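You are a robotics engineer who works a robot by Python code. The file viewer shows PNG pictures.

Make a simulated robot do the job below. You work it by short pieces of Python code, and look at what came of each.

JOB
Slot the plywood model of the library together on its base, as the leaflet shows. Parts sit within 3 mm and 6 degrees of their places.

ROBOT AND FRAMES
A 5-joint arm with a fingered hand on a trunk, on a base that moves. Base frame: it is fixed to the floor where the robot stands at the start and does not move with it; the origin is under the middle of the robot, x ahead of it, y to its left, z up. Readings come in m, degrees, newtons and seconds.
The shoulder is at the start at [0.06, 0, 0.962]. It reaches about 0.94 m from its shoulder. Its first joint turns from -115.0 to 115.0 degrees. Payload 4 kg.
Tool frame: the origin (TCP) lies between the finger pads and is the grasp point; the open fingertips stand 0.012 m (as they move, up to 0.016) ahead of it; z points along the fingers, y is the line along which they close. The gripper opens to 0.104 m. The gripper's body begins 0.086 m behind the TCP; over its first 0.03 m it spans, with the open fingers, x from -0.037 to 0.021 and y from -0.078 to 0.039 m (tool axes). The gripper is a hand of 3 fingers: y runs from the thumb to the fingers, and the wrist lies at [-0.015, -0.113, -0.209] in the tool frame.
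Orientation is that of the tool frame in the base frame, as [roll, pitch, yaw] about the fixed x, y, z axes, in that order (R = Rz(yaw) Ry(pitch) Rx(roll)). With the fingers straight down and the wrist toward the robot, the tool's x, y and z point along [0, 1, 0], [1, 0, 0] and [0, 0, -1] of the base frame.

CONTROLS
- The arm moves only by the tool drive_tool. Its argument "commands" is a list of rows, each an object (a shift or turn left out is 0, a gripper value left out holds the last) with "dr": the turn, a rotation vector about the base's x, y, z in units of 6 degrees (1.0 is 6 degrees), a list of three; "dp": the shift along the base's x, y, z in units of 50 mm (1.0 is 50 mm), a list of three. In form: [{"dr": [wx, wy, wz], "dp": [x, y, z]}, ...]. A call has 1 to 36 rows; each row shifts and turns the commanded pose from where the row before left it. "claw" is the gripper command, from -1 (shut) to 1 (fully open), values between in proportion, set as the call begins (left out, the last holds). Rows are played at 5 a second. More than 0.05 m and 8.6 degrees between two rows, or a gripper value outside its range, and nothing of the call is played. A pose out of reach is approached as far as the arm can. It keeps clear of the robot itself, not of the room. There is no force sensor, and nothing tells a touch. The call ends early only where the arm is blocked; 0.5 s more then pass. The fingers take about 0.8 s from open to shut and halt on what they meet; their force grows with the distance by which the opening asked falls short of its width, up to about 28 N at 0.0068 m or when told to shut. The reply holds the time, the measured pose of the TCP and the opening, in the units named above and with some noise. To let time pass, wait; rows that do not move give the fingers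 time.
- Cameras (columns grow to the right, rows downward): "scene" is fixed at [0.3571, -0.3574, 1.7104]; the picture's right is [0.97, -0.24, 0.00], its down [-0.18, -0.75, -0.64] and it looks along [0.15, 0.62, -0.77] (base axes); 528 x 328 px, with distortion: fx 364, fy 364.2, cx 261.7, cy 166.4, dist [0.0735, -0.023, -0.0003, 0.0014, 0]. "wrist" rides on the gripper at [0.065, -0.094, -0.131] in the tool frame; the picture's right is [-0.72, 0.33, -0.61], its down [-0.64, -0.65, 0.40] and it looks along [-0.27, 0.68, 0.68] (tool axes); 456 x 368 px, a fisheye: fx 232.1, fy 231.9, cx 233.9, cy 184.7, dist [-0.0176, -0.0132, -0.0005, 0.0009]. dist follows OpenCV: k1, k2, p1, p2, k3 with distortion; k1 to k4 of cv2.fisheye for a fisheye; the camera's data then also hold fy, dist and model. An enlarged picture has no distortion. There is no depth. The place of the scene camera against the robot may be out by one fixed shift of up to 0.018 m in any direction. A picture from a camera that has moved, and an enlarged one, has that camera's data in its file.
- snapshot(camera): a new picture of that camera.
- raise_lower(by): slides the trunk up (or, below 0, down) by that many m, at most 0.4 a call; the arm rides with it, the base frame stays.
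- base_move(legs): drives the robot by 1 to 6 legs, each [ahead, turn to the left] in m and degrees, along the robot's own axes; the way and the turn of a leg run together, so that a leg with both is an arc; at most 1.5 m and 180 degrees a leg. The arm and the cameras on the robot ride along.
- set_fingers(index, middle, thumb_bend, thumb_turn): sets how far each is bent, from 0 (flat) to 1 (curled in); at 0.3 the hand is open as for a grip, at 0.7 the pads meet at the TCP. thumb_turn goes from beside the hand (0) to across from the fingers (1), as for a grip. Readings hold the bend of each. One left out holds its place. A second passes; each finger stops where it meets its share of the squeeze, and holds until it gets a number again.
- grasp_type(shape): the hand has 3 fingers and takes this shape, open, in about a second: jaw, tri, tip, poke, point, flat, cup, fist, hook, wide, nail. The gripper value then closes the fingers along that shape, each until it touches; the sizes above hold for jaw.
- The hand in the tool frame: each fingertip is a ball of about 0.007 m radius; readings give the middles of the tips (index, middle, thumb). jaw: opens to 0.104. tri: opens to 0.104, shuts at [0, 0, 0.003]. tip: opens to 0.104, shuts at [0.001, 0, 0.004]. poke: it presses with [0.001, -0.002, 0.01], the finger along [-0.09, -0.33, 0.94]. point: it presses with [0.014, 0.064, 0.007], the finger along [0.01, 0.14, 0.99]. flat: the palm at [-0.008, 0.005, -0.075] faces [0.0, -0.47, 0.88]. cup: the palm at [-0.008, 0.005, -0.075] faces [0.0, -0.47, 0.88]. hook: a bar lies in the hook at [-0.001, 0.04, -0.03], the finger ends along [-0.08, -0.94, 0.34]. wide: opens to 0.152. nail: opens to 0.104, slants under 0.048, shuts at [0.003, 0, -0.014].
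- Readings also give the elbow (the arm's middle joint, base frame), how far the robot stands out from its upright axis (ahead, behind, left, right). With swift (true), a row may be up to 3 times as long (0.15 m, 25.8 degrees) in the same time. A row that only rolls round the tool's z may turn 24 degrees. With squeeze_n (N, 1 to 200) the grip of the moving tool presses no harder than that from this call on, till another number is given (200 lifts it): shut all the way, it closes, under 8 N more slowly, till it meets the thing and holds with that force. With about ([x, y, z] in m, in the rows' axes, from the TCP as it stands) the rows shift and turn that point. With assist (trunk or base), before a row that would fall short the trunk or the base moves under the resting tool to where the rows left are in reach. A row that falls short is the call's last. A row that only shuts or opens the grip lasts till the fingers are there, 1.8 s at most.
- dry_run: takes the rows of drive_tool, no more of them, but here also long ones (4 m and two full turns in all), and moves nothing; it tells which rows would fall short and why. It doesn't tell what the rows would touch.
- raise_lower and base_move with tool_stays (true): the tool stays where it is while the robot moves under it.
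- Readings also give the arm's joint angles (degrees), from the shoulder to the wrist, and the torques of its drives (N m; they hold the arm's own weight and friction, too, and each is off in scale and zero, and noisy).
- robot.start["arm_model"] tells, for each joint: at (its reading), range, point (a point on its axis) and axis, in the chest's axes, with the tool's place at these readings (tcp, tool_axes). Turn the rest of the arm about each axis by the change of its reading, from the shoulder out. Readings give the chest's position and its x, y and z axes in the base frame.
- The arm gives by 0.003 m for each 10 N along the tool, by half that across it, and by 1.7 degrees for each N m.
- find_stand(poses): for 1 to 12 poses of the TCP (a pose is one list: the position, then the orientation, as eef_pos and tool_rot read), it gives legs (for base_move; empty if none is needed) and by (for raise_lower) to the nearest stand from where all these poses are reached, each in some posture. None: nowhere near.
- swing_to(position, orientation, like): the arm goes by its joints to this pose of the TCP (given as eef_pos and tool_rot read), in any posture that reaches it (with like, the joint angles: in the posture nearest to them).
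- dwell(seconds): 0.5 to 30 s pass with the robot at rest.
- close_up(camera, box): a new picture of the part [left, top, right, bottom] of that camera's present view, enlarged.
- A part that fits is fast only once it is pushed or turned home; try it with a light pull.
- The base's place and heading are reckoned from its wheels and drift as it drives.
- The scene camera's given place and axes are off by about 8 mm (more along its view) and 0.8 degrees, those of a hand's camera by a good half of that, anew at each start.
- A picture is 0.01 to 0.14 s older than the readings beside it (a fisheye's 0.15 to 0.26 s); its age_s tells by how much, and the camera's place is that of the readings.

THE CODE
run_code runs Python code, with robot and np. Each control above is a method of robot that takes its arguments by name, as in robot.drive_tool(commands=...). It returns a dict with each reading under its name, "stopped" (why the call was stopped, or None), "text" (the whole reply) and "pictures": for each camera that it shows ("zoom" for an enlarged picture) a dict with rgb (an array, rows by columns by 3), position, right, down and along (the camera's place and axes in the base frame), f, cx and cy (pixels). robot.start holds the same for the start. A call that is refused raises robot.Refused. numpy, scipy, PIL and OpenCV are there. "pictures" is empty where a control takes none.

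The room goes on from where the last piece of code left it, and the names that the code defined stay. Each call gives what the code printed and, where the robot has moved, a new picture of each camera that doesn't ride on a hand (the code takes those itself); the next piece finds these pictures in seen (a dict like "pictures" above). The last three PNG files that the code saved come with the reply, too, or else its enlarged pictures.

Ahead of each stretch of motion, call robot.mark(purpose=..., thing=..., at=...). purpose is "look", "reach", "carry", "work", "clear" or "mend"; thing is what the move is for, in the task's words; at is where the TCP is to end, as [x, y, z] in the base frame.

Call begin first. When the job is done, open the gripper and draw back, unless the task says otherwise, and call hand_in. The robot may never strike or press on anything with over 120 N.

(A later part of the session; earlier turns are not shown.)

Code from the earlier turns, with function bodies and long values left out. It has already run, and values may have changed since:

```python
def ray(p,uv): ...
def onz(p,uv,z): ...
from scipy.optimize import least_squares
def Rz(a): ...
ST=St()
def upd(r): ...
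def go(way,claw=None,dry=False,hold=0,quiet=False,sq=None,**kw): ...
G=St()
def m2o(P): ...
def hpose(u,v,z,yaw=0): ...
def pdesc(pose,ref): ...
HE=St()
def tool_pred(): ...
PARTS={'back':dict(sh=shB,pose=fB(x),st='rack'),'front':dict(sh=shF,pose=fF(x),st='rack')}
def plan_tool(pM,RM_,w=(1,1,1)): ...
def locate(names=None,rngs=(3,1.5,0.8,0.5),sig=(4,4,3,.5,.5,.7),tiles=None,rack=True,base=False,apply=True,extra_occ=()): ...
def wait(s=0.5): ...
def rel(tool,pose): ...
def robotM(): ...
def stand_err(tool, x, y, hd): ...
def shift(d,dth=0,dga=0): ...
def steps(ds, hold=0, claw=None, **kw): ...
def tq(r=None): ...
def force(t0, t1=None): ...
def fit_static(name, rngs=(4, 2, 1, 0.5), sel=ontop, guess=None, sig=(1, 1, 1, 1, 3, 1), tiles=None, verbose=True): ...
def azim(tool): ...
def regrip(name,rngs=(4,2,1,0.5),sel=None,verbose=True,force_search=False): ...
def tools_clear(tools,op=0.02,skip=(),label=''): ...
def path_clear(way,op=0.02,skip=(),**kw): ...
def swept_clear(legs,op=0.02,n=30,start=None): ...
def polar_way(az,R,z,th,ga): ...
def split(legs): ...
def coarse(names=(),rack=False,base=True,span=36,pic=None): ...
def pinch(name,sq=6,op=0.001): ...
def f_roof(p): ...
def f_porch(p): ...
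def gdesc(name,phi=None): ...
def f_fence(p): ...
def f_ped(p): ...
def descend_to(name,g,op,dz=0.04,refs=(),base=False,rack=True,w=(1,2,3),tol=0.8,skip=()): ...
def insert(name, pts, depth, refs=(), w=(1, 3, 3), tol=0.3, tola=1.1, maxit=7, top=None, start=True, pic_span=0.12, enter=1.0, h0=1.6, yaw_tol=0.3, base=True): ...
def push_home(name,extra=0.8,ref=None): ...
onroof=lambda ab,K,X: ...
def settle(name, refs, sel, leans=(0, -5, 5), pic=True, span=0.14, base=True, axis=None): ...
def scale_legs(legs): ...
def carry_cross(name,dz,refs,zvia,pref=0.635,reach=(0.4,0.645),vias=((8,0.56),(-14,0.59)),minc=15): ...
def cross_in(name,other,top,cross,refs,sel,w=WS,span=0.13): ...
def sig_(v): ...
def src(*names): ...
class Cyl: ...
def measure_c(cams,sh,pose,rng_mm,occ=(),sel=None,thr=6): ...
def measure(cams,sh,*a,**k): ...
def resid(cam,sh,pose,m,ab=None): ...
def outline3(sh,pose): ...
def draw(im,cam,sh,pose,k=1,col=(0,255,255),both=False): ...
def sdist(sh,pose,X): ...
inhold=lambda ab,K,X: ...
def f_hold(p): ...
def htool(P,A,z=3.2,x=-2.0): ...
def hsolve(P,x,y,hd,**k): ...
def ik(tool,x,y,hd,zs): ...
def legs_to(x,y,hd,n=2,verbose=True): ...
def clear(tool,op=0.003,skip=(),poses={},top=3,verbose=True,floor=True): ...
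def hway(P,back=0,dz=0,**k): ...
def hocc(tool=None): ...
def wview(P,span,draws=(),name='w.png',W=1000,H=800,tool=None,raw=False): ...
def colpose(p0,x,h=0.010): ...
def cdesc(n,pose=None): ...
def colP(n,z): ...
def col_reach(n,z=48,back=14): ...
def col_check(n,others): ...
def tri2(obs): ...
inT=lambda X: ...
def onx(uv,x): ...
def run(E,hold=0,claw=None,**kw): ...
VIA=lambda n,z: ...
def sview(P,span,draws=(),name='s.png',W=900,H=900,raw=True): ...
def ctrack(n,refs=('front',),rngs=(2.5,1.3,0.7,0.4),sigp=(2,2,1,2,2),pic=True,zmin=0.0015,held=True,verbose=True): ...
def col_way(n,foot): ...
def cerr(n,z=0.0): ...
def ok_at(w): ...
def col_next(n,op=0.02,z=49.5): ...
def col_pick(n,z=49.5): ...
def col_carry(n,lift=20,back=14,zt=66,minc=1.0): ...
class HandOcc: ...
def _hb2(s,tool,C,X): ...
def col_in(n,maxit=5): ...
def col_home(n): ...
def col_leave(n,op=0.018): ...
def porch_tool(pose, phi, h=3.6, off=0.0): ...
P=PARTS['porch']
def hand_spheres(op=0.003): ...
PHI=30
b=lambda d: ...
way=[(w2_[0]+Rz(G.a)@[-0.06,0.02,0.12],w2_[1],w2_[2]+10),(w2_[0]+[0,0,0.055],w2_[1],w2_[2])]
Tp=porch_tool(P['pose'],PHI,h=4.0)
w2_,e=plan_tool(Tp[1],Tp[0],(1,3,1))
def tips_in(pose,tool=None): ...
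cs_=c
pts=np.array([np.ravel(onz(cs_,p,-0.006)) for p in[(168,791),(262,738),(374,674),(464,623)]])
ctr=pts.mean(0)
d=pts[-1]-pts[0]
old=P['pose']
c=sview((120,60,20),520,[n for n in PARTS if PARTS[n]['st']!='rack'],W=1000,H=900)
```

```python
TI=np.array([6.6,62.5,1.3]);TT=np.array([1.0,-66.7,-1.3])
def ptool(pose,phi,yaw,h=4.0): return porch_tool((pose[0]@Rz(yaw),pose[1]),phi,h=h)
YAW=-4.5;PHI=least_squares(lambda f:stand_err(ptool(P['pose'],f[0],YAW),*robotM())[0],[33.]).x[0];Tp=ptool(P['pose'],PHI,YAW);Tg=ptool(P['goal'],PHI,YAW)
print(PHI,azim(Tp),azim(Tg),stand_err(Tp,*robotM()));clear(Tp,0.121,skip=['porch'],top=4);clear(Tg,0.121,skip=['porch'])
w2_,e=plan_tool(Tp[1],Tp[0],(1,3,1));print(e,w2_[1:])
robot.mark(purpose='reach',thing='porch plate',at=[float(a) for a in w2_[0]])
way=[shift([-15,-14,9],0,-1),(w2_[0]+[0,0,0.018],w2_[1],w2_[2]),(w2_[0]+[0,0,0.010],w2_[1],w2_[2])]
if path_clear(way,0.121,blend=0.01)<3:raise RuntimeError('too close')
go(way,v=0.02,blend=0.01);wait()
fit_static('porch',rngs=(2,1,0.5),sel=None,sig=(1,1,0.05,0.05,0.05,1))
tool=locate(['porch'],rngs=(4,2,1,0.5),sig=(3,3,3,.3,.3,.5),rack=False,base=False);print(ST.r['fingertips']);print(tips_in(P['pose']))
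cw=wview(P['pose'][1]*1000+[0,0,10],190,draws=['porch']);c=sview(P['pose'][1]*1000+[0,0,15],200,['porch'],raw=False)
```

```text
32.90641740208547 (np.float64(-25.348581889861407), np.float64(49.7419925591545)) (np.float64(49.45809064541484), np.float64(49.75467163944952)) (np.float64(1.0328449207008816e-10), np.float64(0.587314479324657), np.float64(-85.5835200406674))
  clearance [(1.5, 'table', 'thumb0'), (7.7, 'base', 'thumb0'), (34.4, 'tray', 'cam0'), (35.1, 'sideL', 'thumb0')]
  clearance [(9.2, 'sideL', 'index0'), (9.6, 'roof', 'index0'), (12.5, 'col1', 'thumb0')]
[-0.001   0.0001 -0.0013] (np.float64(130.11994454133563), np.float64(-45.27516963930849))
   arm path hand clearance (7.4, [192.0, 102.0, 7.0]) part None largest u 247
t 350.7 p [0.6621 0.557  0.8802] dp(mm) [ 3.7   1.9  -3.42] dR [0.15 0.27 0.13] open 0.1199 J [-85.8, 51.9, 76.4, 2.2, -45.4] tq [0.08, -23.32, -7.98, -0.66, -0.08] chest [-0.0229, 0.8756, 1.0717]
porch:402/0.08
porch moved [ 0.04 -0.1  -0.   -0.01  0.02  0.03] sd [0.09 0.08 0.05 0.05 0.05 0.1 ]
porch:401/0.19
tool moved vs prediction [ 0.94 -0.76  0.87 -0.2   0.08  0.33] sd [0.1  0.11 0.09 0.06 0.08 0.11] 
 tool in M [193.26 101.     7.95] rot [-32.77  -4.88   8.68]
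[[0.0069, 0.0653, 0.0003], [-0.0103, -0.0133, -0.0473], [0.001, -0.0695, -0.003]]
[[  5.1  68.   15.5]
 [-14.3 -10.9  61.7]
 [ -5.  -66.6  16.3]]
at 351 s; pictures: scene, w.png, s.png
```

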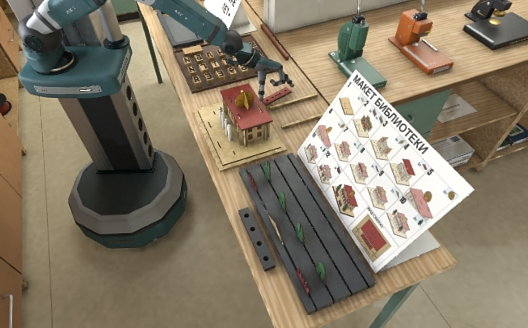

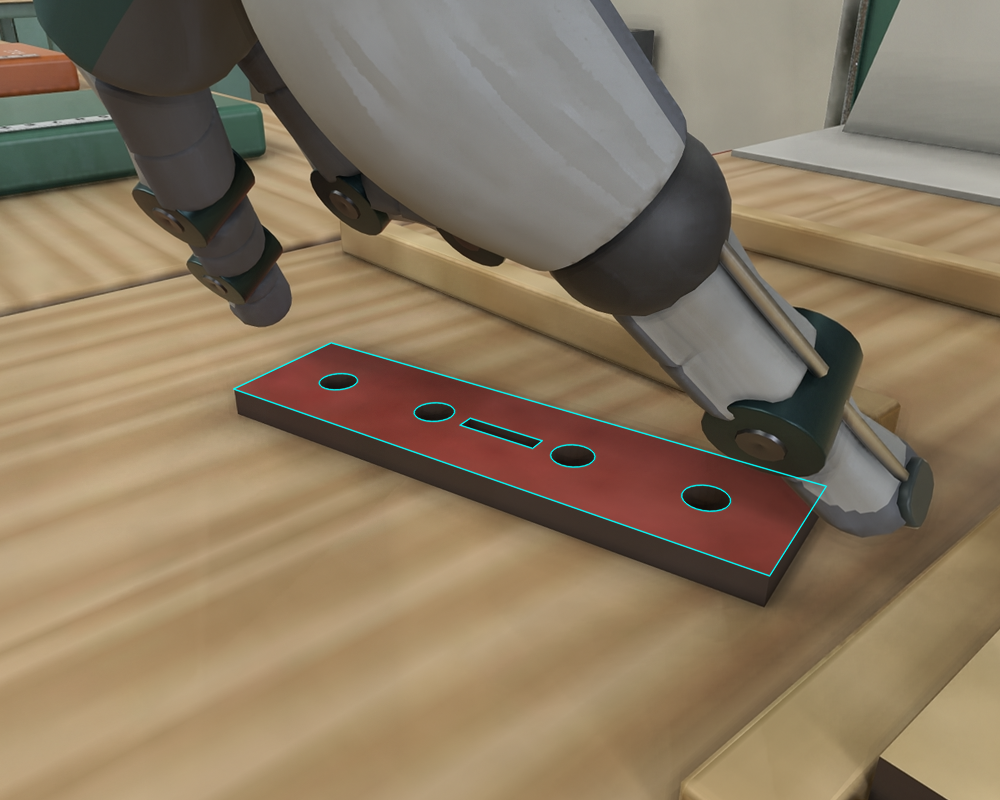

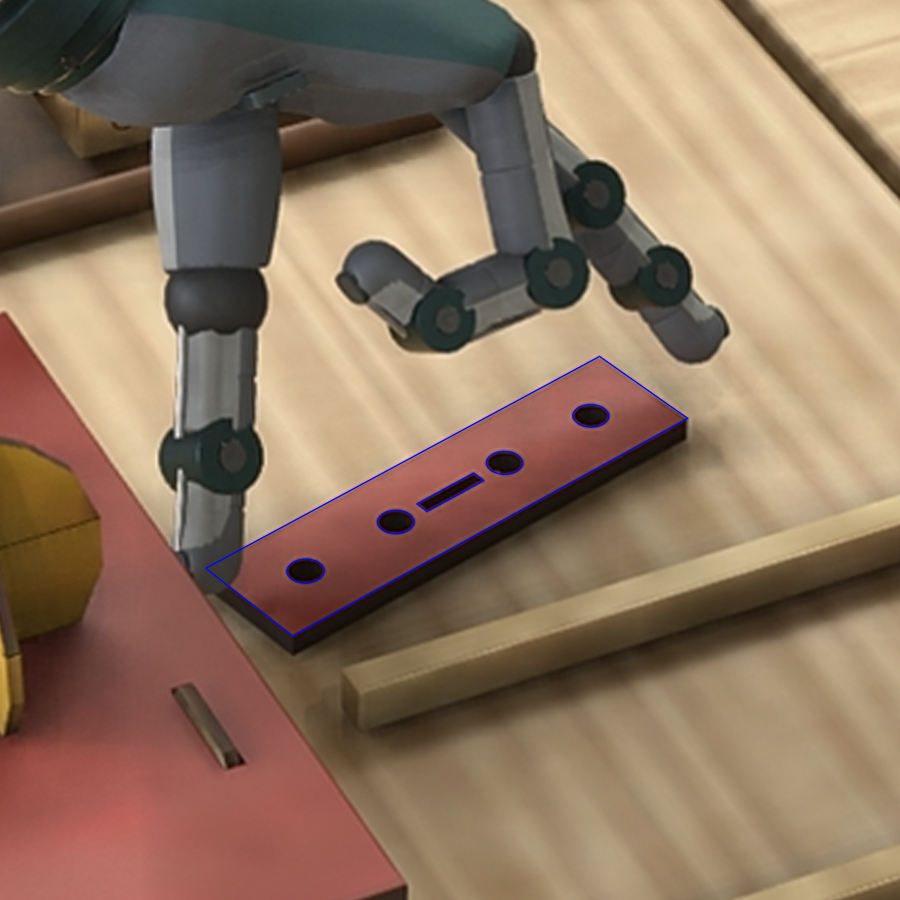

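```python
Rp=P['pose'][0];d=Rp@np.array([0,-0.7,-10.6]);t0=tq();steps([d*0.35,d*0.75,d]);wait();print(force(t0))
tool=locate(['porch'],rngs=(2,1,0.5),sig=(2,2,2,.3,.3,.5),rack=False,base=False);F=tips_in(P['pose']);print(F)
if abs(F[0,2]-4.8)<1.3 and abs(F[2,2]-5.4)<1.3:
    upd(robot.set_fingers(index=0.34,thumb_bend=0.34));print(ST.r['opening'],ST.r['bend'],ST.r['fingertips']);wait();print(ST.r['opening'],ST.r['bend'],ST.r['fingertips'],force(t0))
    P['st']='held';P['grip']=rel(tool_pred(),P['pose']);regrip('porch',rngs=(3,1.5,0.7,0.4));print(tips_in(P['pose']))
cw=wview(P['pose'][1]*1000+[0,0,10],190,draws=['porch']);c=sview(P['pose'][1]*1000+[0,0,15],200,['porch'],raw=False)
```

```text
[ 0.4 -0.1 -0.4]
porch:335/0.14
tool moved vs prediction [-0.69 -0.33  0.    0.02  0.02  0.1 ] sd [0.26 0.23 0.17 0.08 0.13 0.18] 
 tool in M [191.88 100.48  -2.65] rot [-32.75  -4.89   8.74]
[[  5.2  66.5   4.9]
 [-14.5 -10.8  52.6]
 [ -4.3 -68.8   4.8]]
0.1103 [0.27, 0.95, 0.3, 0.98] [[0.0071, 0.0629, 0.0013], [-0.0106, -0.0117, -0.0488], [-0.0017, -0.062, 0.0001]]
0.1105 [0.27, 0.95, 0.26, 0.98] [[0.0068, 0.0633, 0.0012], [-0.0106, -0.0117, -0.0488], [-0.0017, -0.062, 0.0001]] [0.  0.3 2.7]
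score 0.33 grip: rot about pinch,side,along [ 25.27  25.81 -80.75] TCP in part [ 3.55 -1.98  7.4 ] 0.1105 [0.27, 0.95, 0.26, 0.98] [[0.0068, 0.0633, 0.0012], [-0.0106, -0.0117, -0.0488], [-0.0017, -0.062, 0.0001]]
[[  5.3  61.6   5.1]
 [-15.5 -13.5  53.6]
 [ -1.6 -63.8   5.9]]
at 355 s; pictures: scene, g.png, w.png, s.png
```

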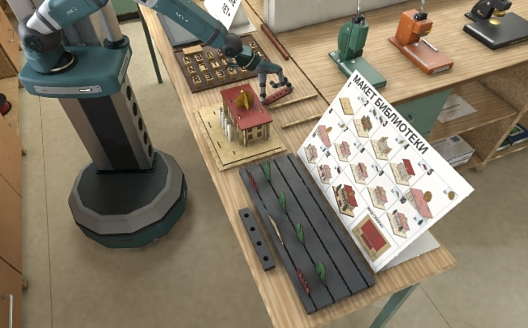

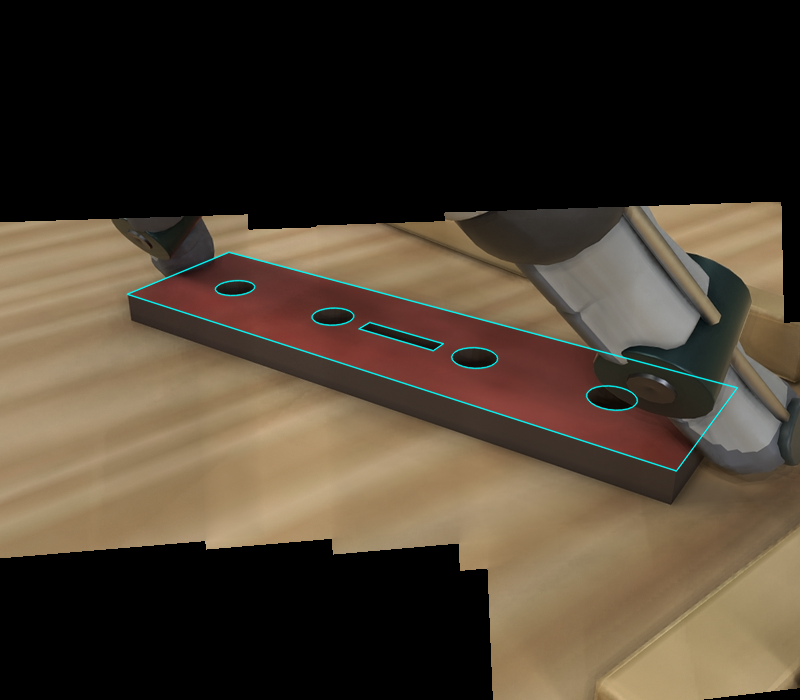

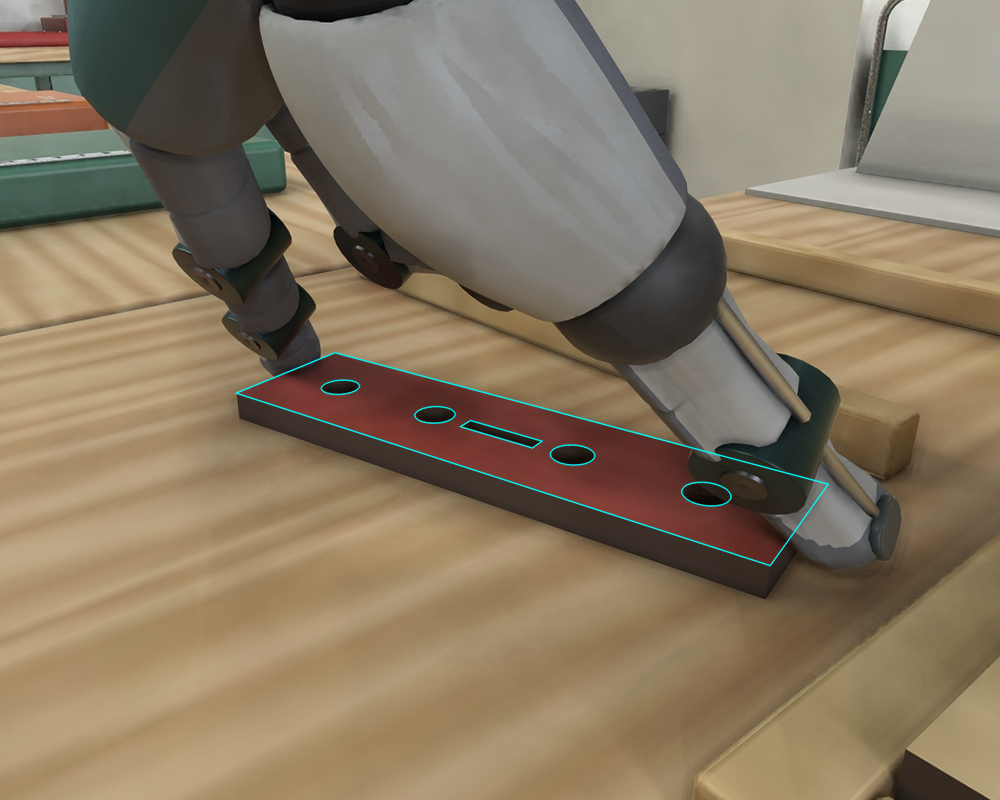

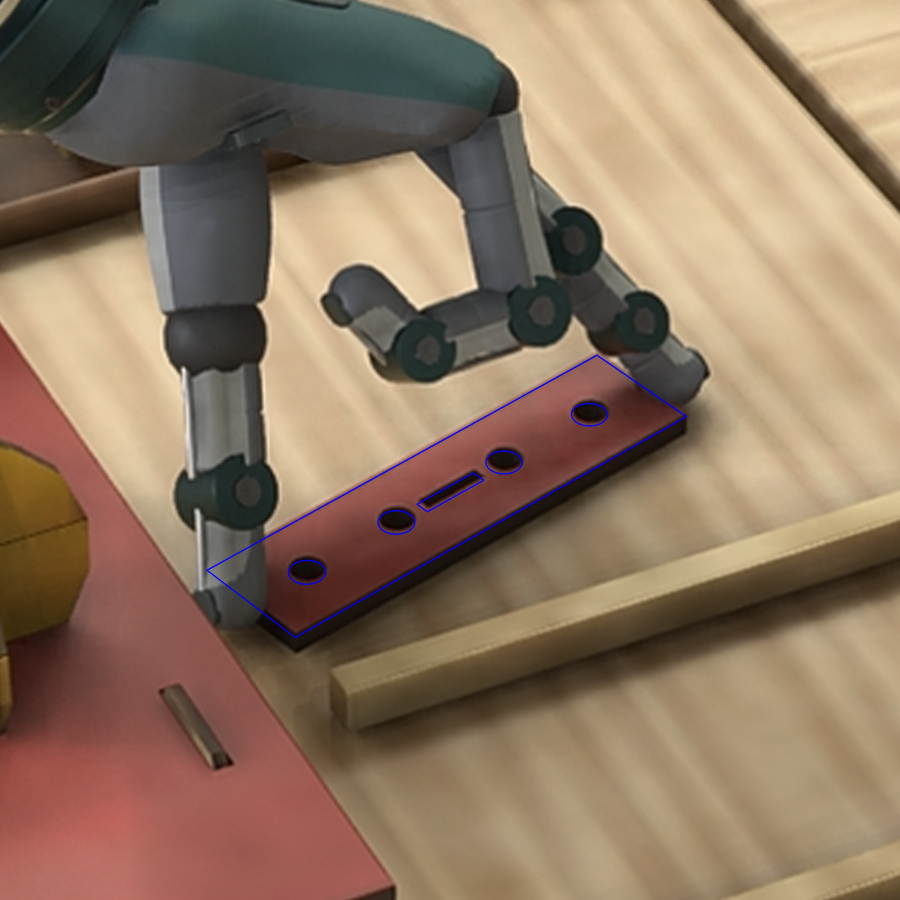

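```python
robot.mark(purpose='carry',thing='porch plate',at=[float(a) for a in m2o(Tg[1])])
steps([[0,0,2.5],[0,0,7],[0,0,12]]);wait()
def pgrip():
    regrip('porch',rngs=(3,1.5,0.7,0.4));print(' tips',tips_in(P['pose']).tolist(),'pose',pdesc(P['pose'],hpose(0,0,0,-74.8)))
pgrip();wait(1.0);pgrip()
c=sview(P['pose'][1]*1000+[0,0,15],200,['porch'],raw=False)
```

```text
score 0.05 grip: rot about pinch,side,along [ 40.96  18.73 -82.98] TCP in part [ 2.68 -0.35  8.41] 0.0963 [0.31, 0.95, 0.35, 0.98] [[0.0055, 0.0568, 0.0025], [-0.0106, -0.0117, -0.0488], [0.0001, -0.0542, 0.0036]]
 tips [[7.0, 53.9, -9.0], [-20.2, 0.6, 54.3], [-2.0, -53.8, 17.2]] pose [193.34 104.37   1.57   8.51 -13.31   1.25]
score 0.05 grip: rot about pinch,side,along [ 42.36  20.62 -82.01] TCP in part [ 3.21 -0.28  8.5 ] 0.0963 [0.31, 0.95, 0.35, 0.98] [[0.0055, 0.0568, 0.0025], [-0.0106, -0.0117, -0.0488], [0.0001, -0.0542, 0.0036]]
 tips [[8.4, 54.0, -8.4], [-21.4, 0.5, 53.5], [-2.0, -53.7, 16.8]] pose [192.97 105.16   1.63  10.53 -12.4    1.73]
at 357 s; pictures: scene, g.png, s.png
```

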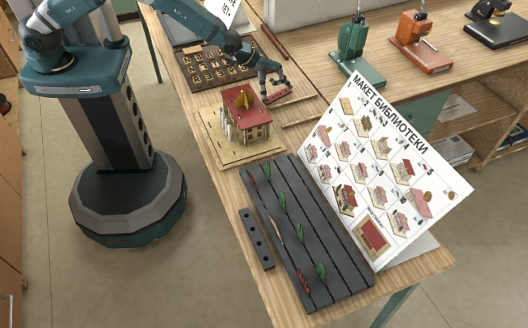

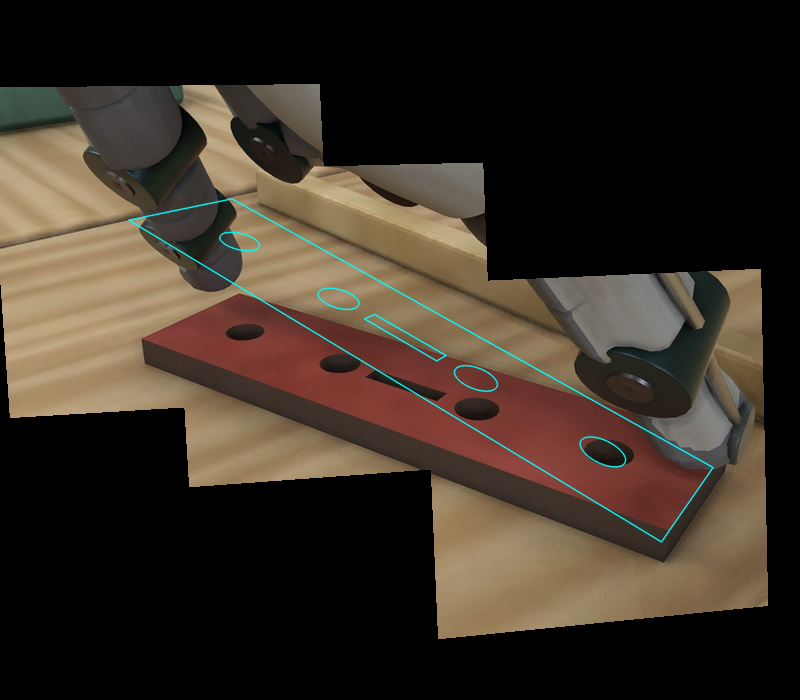

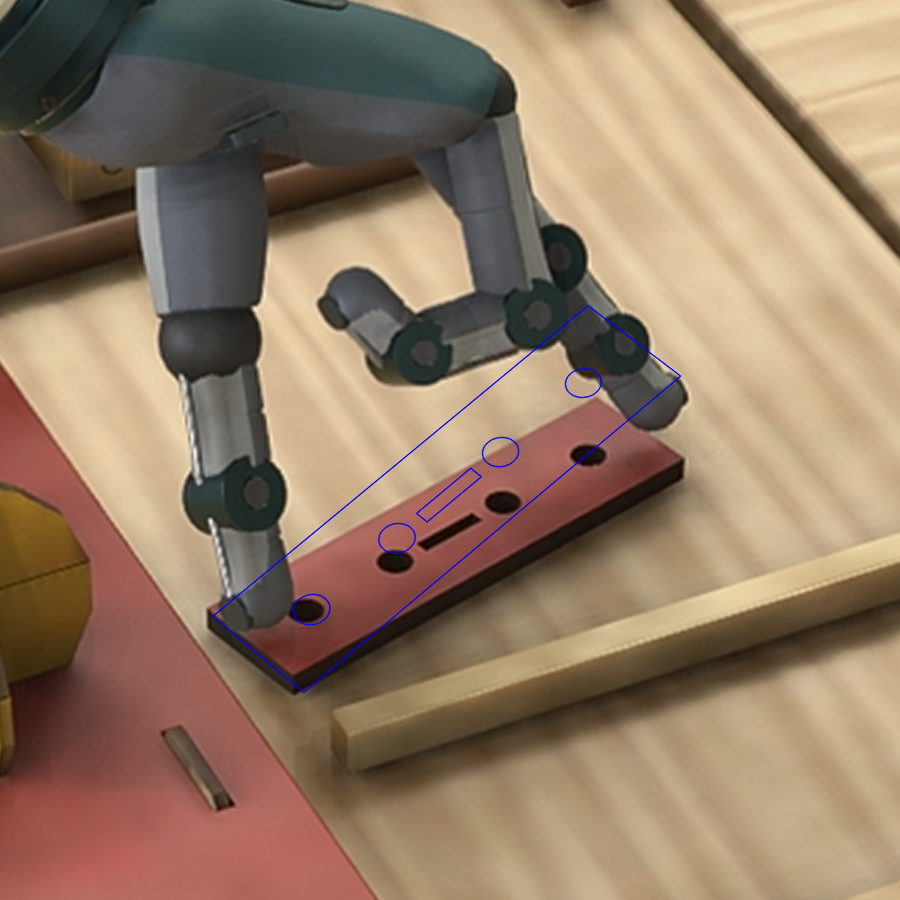

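```python
P['st']='table';P['pose']=hpose(190.5,104.9,-9.06,-74.8);fit_static('porch',rngs=(3,2,1,0.5),sel=None,sig=(2,2,0.05,0.05,0.05,2));print(pdesc(P['pose'],hpose(0,0,0)))
robot.mark(purpose='mend',thing='porch plate',at=[float(a) for a in w2_[0]])
def porch_tool2(pose,phi,yaw,TF,TT,h=4.0):
    p=(TF-TT)/np.linalg.norm(TF-TT);z=np.array([0,0,1.]);z=z-p*(z@p);z/=np.linalg.norm(z);Bt=np.c_[np.cross(p,z),p,z]
    zp=np.array([np.sin(np.radians(phi)),0,-np.cos(np.radians(phi))]);yp=np.array([0,1.,0]);R=pose[0]@Rz(yaw)@np.c_[np.cross(yp,zp),yp,zp]@Bt.T
    return (R,pose[1]+pose[0]@np.array([0,0,h])/1000-R@(TF+TT)/2000)
TF=np.array([-11,85,-16.5]);TT=np.array([0,-41,4.0])
for YAW in(0,-2,-4):
    PHI=least_squares(lambda f:stand_err(porch_tool2(P['pose'],f[0],YAW,TF,TT),*robotM())[0],[33.]).x[0];Tp=porch_tool2(P['pose'],PHI,YAW,TF,TT);print(YAW,PHI,azim(Tp),azim(porch_tool2(P['goal'],PHI,YAW,TF,TT)),(Tp[1]*1000).round(1),(Tp[1]+Tp[0]@HE.p)*1000)
YAW=-1;PHI=least_squares(lambda f:stand_err(porch_tool2(P['pose'],f[0],YAW,TF,TT),*robotM())[0],[33.]).x[0];Tp=porch_tool2(P['pose'],PHI,YAW,TF,TT)
w2_,e=plan_tool(Tp[1],Tp[0],(1,3,1));print(e,w2_[1:],ST.th,ST.ga)
way=[(w2_[0]+[0,0,0.026],w2_[1],w2_[2])]
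if path_clear(way,0.097)<3:raise RuntimeError('too close')
go(way,v=0.02,sq=200)
upd(robot.set_fingers(index=0.95,middle=0.14,thumb_bend=0.41));wait();print(ST.r['opening'],ST.r['bend'],ST.r['fingertips'])
tool=locate(['porch'],rngs=(4,2,1,0.5),sig=(3,3,3,.3,.3,.5),rack=False,base=False);print(tips_in(P['pose']))
cw=wview(P['pose'][1]*1000+[0,0,25],200,draws=['porch']);c=sview(P['pose'][1]*1000+[0,0,30],210,['porch'],raw=False)
```

```text
porch:383/0.08
porch moved [ 1.84 -0.44 -0.   -0.01  0.01  0.08] sd [0.09 0.08 0.05 0.05 0.05 0.11]
[192.34 104.46  -9.06  -0.01   0.01 -74.72]
0 30.364313513947668 (np.float64(-25.620883566728708), np.float64(37.85882377783221)) (np.float64(49.10882165339698), np.float64(37.86764298753694)) [169.6 100.1  -9.1] [ 61.1267 194.2239  87.2619]
-2 28.444546598343944 (np.float64(-25.685230473615984), np.float64(36.62656710720268)) (np.float64(49.04514013679853), np.float64(36.63537390375214)) [169.4 101.   -9. ] [ 65.0662 195.6741  91.2685]
-4 26.653666004015417 (np.float64(-25.748841672412105), np.float64(35.52412619800042)) (np.float64(48.98215935659001), np.float64(35.532920709857855)) [169.3 101.9  -9. ] [ 68.9279 197.0533  94.9087]
[-0.0023  0.0001 -0.0018] (np.float64(142.62841940849617), np.float64(-51.69378661834994)) 130.11994454133563 -45.2751696393085
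   arm path hand clearance (-0.1, [169.0, 101.0, 17.0]) part None largest u 190
Traceback (most recent call last):
  File "code139", line 13, in <module>
    if path_clear(way,0.097)<3:raise RuntimeError('too close')
                               ^^^^^^^^^^^^^^^^^^^^^^^^^^^^^^^
RuntimeError: too close
at 357 s; pictures: 2913_zoom.png
```

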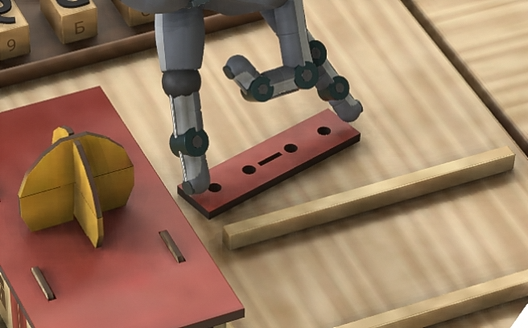

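```python
way=[(w2_[0]+[0,0,0.042],w2_[1],w2_[2])]
if path_clear(way,0.097)<3:raise RuntimeError('too close')
go(way,v=0.02,sq=200)
upd(robot.set_fingers(index=0.95,middle=0.14,thumb_bend=0.41));print(ST.r['opening'],ST.r['bend'],ST.r['fingertips'])
tool=locate(['porch'],rngs=(4,2,1,0.5),sig=(3,3,3,.3,.3,.5),rack=False,base=False);print(tips_in(P['pose']))
cw=wview(P['pose'][1]*1000+[0,0,30],200,draws=['porch']);c=sview(P['pose'][1]*1000+[0,0,35],210,['porch'],raw=False)
```

```text
arm path hand clearance (5.0, [190.0, 100.0, 11.0]) part None largest u 190
t 358.2 p [0.6373 0.5547 0.9056] dp(mm) [ 1.85  1.91 -3.  ] dR [0.26 0.25 0.16] open 0.0963 J [-85.4, 50.3, 69.9, 22.7, -51.5] tq [-0.28, -23.46, -8.42, -0.49, -0.11] chest [-0.0229, 0.8755, 1.0717]
0.0354 [0.7, 0.73, 0.43, 0.99] [[0.0062, 0.0042, 0.0041], [-0.0094, 0.0124, -0.0104], [-0.0005, -0.0457, 0.0029]]
porch:415/0.06
tool moved vs prediction [-0.08  1.38  0.72  0.09 -0.34 -0.35] sd [0.06 0.1  0.16 0.07 0.09 0.07] 
 tool in M [169.42 101.92  33.66] rot [-30.     6.39  16.03]
[[ -7.  -19.7  35.5]
 [ -0.   -8.3  54. ]
 [ -2.9 -68.2  48.5]]
at 359 s; pictures: scene, w.png, s.png
```

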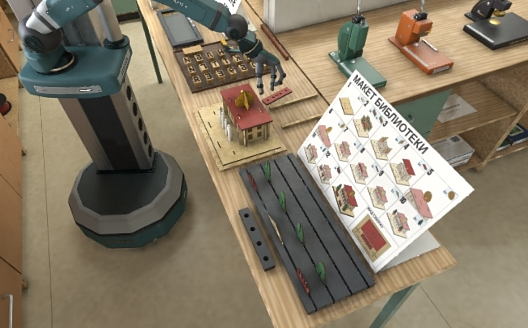

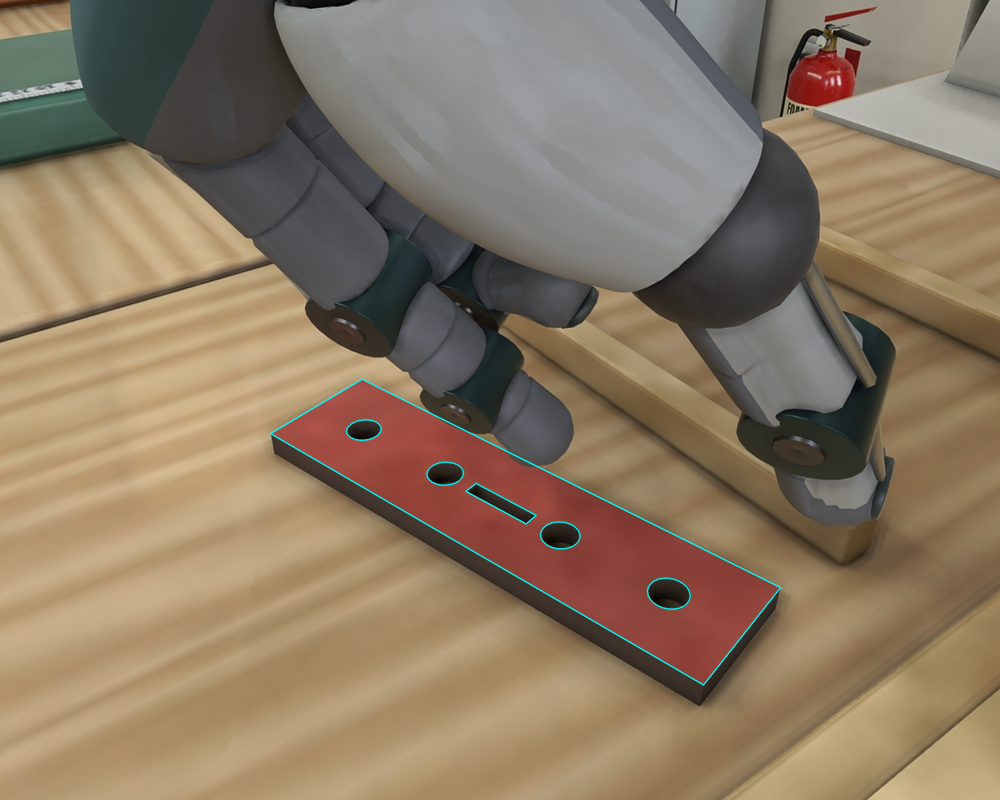

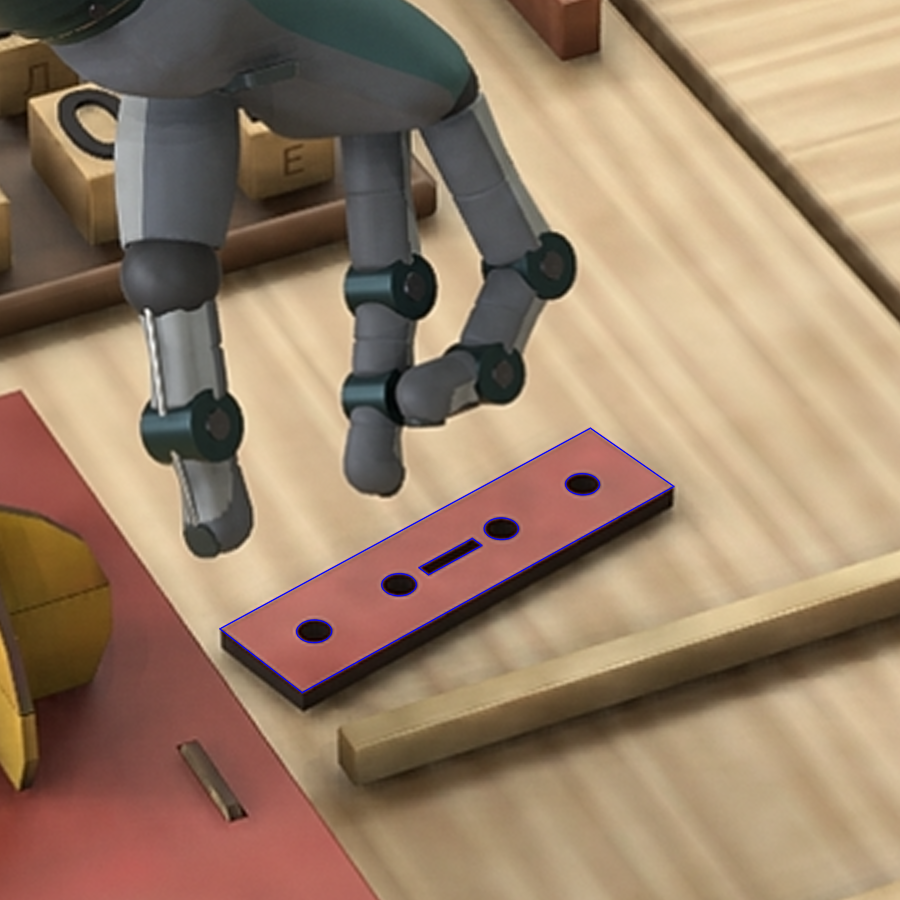

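```python
wait(1.0);print(ST.r['time'],ST.r['opening'],ST.r['bend'],ST.r['fingertips']);print(tips_in(P['pose']))
cw=wview(P['pose'][1]*1000+[0,0,30],200,draws=['porch']);c=sview(P['pose'][1]*1000+[0,0,35],210,['porch'],raw=False)
```

```text
360.5 0.0226 [0.78, 0.29, 0.42, 0.99] [[0.0043, -0.0102, -0.0082], [-0.0108, 0.0615, -0.0025], [-0.0005, -0.0457, 0.0029]]
[[-11.6 -31.7  49.5]
 [  6.2  38.8  39.2]
 [ -2.9 -68.2  48.5]]
at 360 s; pictures: scene, w.png, s.png
```

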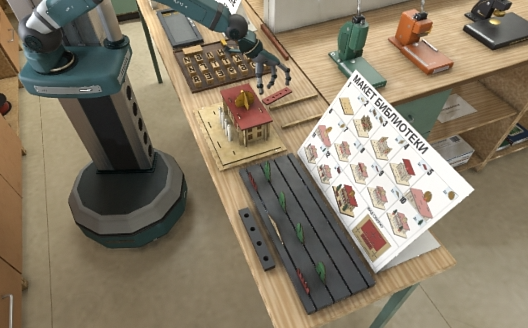

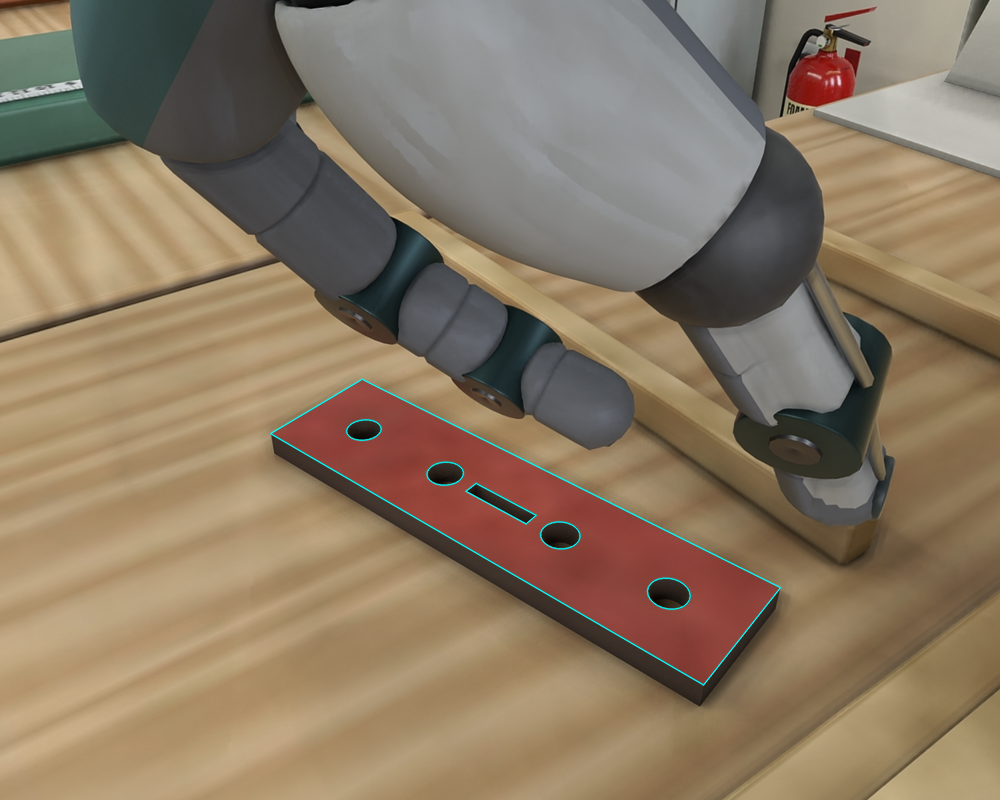

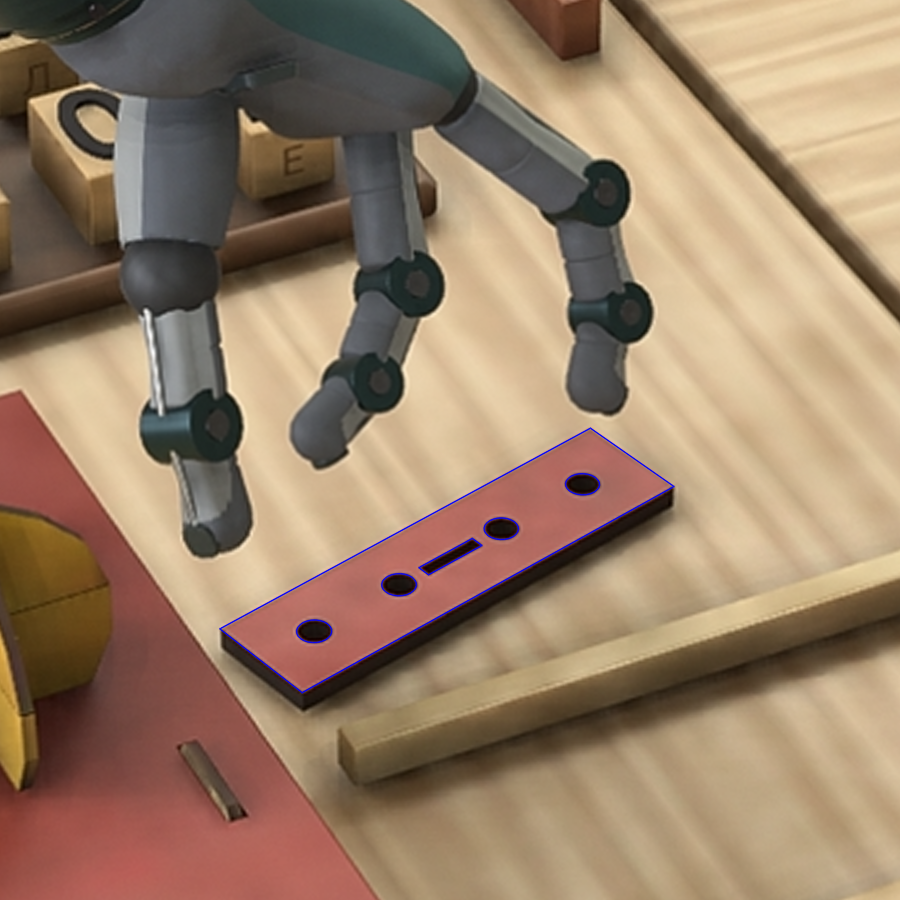

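```python
w2_,e=plan_tool(Tp[1],Tp[0],(1,3,1))
go([(w2_[0]+[0,0,0.016],w2_[1],w2_[2])],v=0.007);wait(0.8);print(ST.r['time'],ST.r['opening'],ST.r['bend'],ST.r['fingertips'])
tool=locate(['porch'],rngs=(3,1.5,0.7,0.4),sig=(2,2,2,.3,.3,.5),rack=False,base=False);print(tips_in(P['pose']))
cw=wview(P['pose'][1]*1000+[0,0,15],200,draws=['porch']);c=sview(P['pose'][1]*1000+[0,0,20],210,['porch'],raw=False)
```

```text
t 362.2 p [0.637  0.5535 0.8796] dp(mm) [ 1.34  2.08 -2.28] dR [0.06 0.04 0.02] open 0.0321 J [-85.2, 52.7, 70.2, 20.1, -52.0] tq [0.32, -24.96, -8.1, -0.58, -0.14] chest [-0.0229, 0.8755, 1.0717]
363.0 0.0443 [0.93, 0.14, 0.41, 0.99] [[0.0039, -0.0139, -0.046], [-0.0106, 0.0859, -0.0048], [-0.0005, -0.0457, 0.0029]]
porch:328/0.24
tool moved vs prediction [-0.74 -0.65 -0.24 -0.04 -0.04 -0.06] sd [0.12 0.14 0.17 0.09 0.11 0.1 ] 
 tool in M [168.75  99.88   6.71] rot [-30.16   6.64  16.33]
[[-27.7 -30.1  55.9]
 [  7.   62.    9.4]
 [ -1.  -69.4  21.8]]
at 363 s; pictures: scene, w.png, s.png
```

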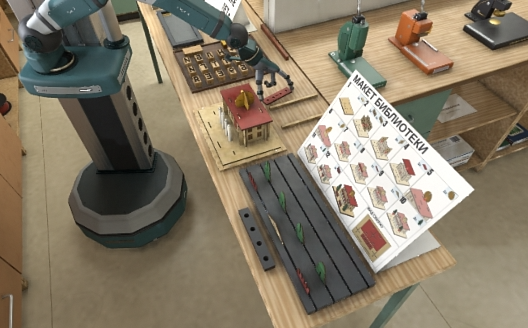

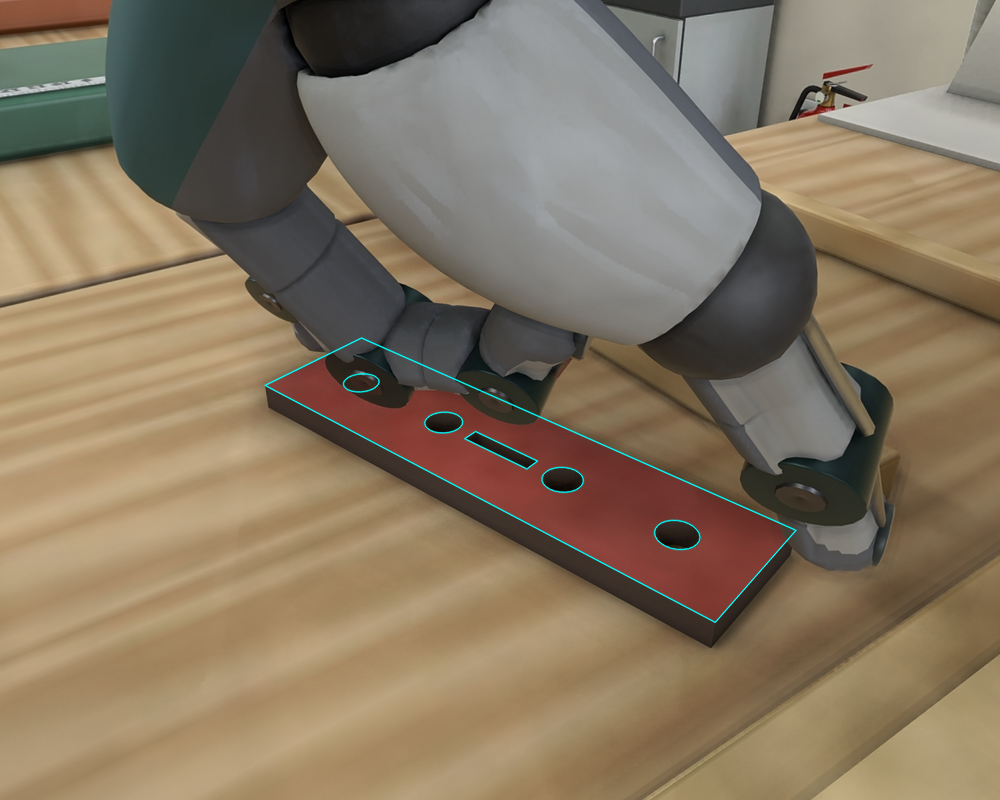

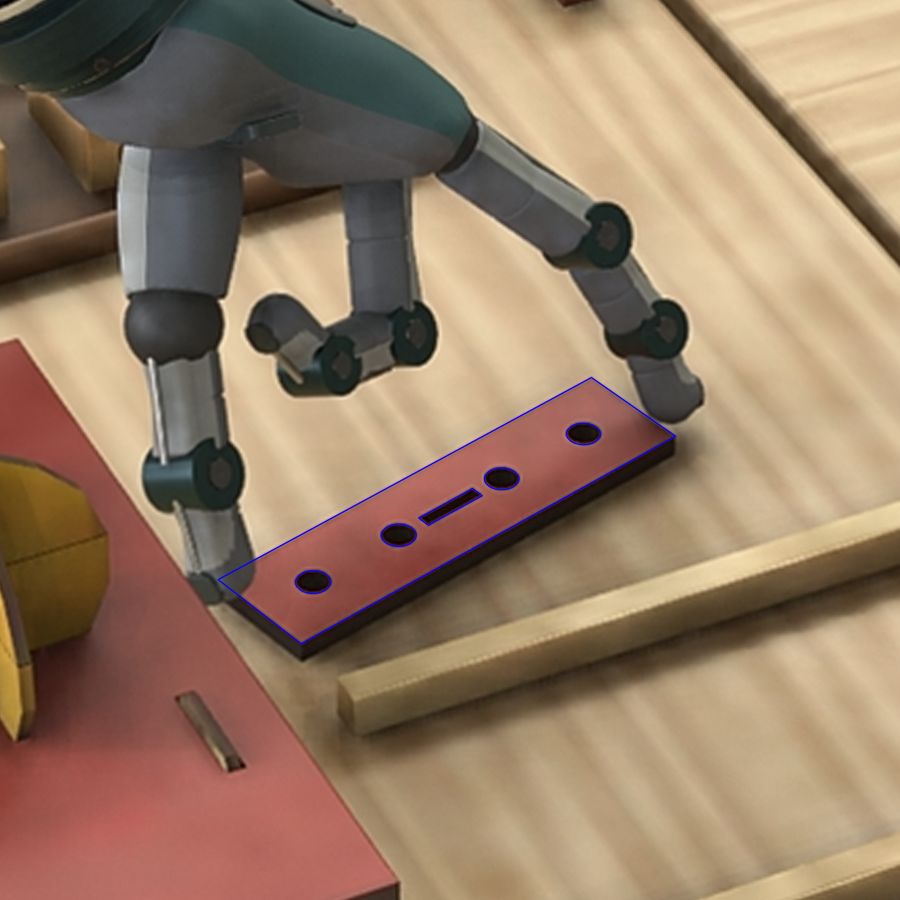

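```python
tool=tool_pred()
def onx(c_,uv,x):
    d=ray(c_,uv)[0];n=tool[0][:,0];s=((tool[1]+n*x/1000-c_['position'])@n)/(d@n);return ((c_['position']+s*d-tool[1])@tool[0]*1000).round(1)
print('thumb IP',onx(c,(219,472),-8.3),onx(cw,(798,495),8.1),'mDIP',onx(c,(665,328),-19),'mPIP',onx(c,(608,234),-22),'iPIP',onx(c,(415,335),0),'iDIP',onx(c,(339,365),-1.5),onx(cw,(495,393),13.5))
TF=np.array([-10.6,85.9,-4.8]);TT=np.array([-0.4,-41,3.6])
YAW=-1;PHI=least_squares(lambda f:stand_err(porch_tool2(P['pose'],f[0],YAW,TF,TT),*robotM())[0],[33.]).x[0];Tp=porch_tool2(P['pose'],PHI,YAW,TF,TT)
w2_,e=plan_tool(Tp[1],Tp[0],(1,3,1));print(PHI,e,w2_[1:],ST.th,ST.ga,(Tp[1]*1000).round(1));print(tips_in(P['pose'],Tp))
```

```text
thumb IP [ -8.3 -45.2 -19.4] [  8.1 -47.6 -18.3] mDIP [-19.   82.4 -21.5] mPIP [-22.   68.  -47.7] iPIP [ -0.   23.2 -34.4] iDIP [ -1.5  -1.3 -33.3] [ 13.5  -6.2 -35.7]
36.19388602880184 [-0.0024  0.0001 -0.0025] (np.float64(134.88654031922883), np.float64(-55.350615611142956)) 142.86803231852642 -52.16249751130665 [169.4 102.2  -6.5]
[[-34.  -33.3  38.7]
 [  1.1  63.8   4. ]
 [ -1.4 -68.4   5.1]]
at 363 s; pictures: none, as the robot has not moved
```

```python
TF=np.array([-10.7,82,-3.0]);TT=np.array([-0.5,-45,3.0])
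YAW=-2;PHI=least_squares(lambda f:stand_err(porch_tool2(P['pose'],f[0],YAW,TF,TT),*robotM())[0],[33.]).x[0];Tp=porch_tool2(P['pose'],PHI,YAW,TF,TT,h=3.5)
w2_,e=plan_tool(Tp[1],Tp[0],(1,3,1));print(PHI,e,w2_[1:])
upd(robot.set_fingers(thumb_bend=0.385))
go([(w2_[0]+[0,0,0.013],w2_[1],w2_[2]),(w2_[0]+[0,0,0.006],w2_[1],w2_[2])],v=0.006,w=4,blend=0.002,sq=3);wait();print(ST.r['bend'],ST.r['fingertips'])
tool=locate(['porch'],rngs=(3,1.5,0.7,0.4),sig=(2,2,2,.3,.3,.5),rack=False,base=False);print(tips_in(P['pose']));print('at target',tips_in(P['pose'],Tp))
cw=wview(P['pose'][1]*1000+[0,0,10],200,draws=['porch']);c=sview(P['pose'][1]*1000+[0,0,15],190,['porch'],raw=False)
```

```text
36.15321911063784 [-0.0024  0.0001 -0.0025] (np.float64(134.23576952775886), np.float64(-54.533370008291854))
t 365.2 p [0.6404 0.5582 0.87  ] dp(mm) [ 0.82  2.39 -3.92] dR [-0.03  0.07  0.28] open 0.0499 J [-85.8, 50.7, 79.1, 4.5, -54.7] tq [-0.05, -23.31, -7.48, -0.71, -0.09] chest [-0.0229, 0.8755, 1.0717]
[0.95, 0.14, 0.37, 0.98] [[0.0047, -0.0118, -0.0489], [-0.0106, 0.0859, -0.0048], [0.0, -0.0509, 0.0032]]
porch:293/0.10
tool moved vs prediction [-0.25 -0.37 -0.81 -0.11  0.07  0.26] sd [0.34 0.32 0.25 0.09 0.15 0.2 ] 
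 tool in M [172.85 103.48  -2.07] rot [-36.48  -0.12  16.7 ]
[[-36.7 -27.8  44.6]
 [  1.   67.4   9.6]
 [ -2.  -70.    8.8]]
at target [[-37.  -27.4  39.5]
 [  1.1  67.7   4.6]
 [ -2.5 -69.7   3.5]]
at 366 s; pictures: scene, w.png, s.png
```

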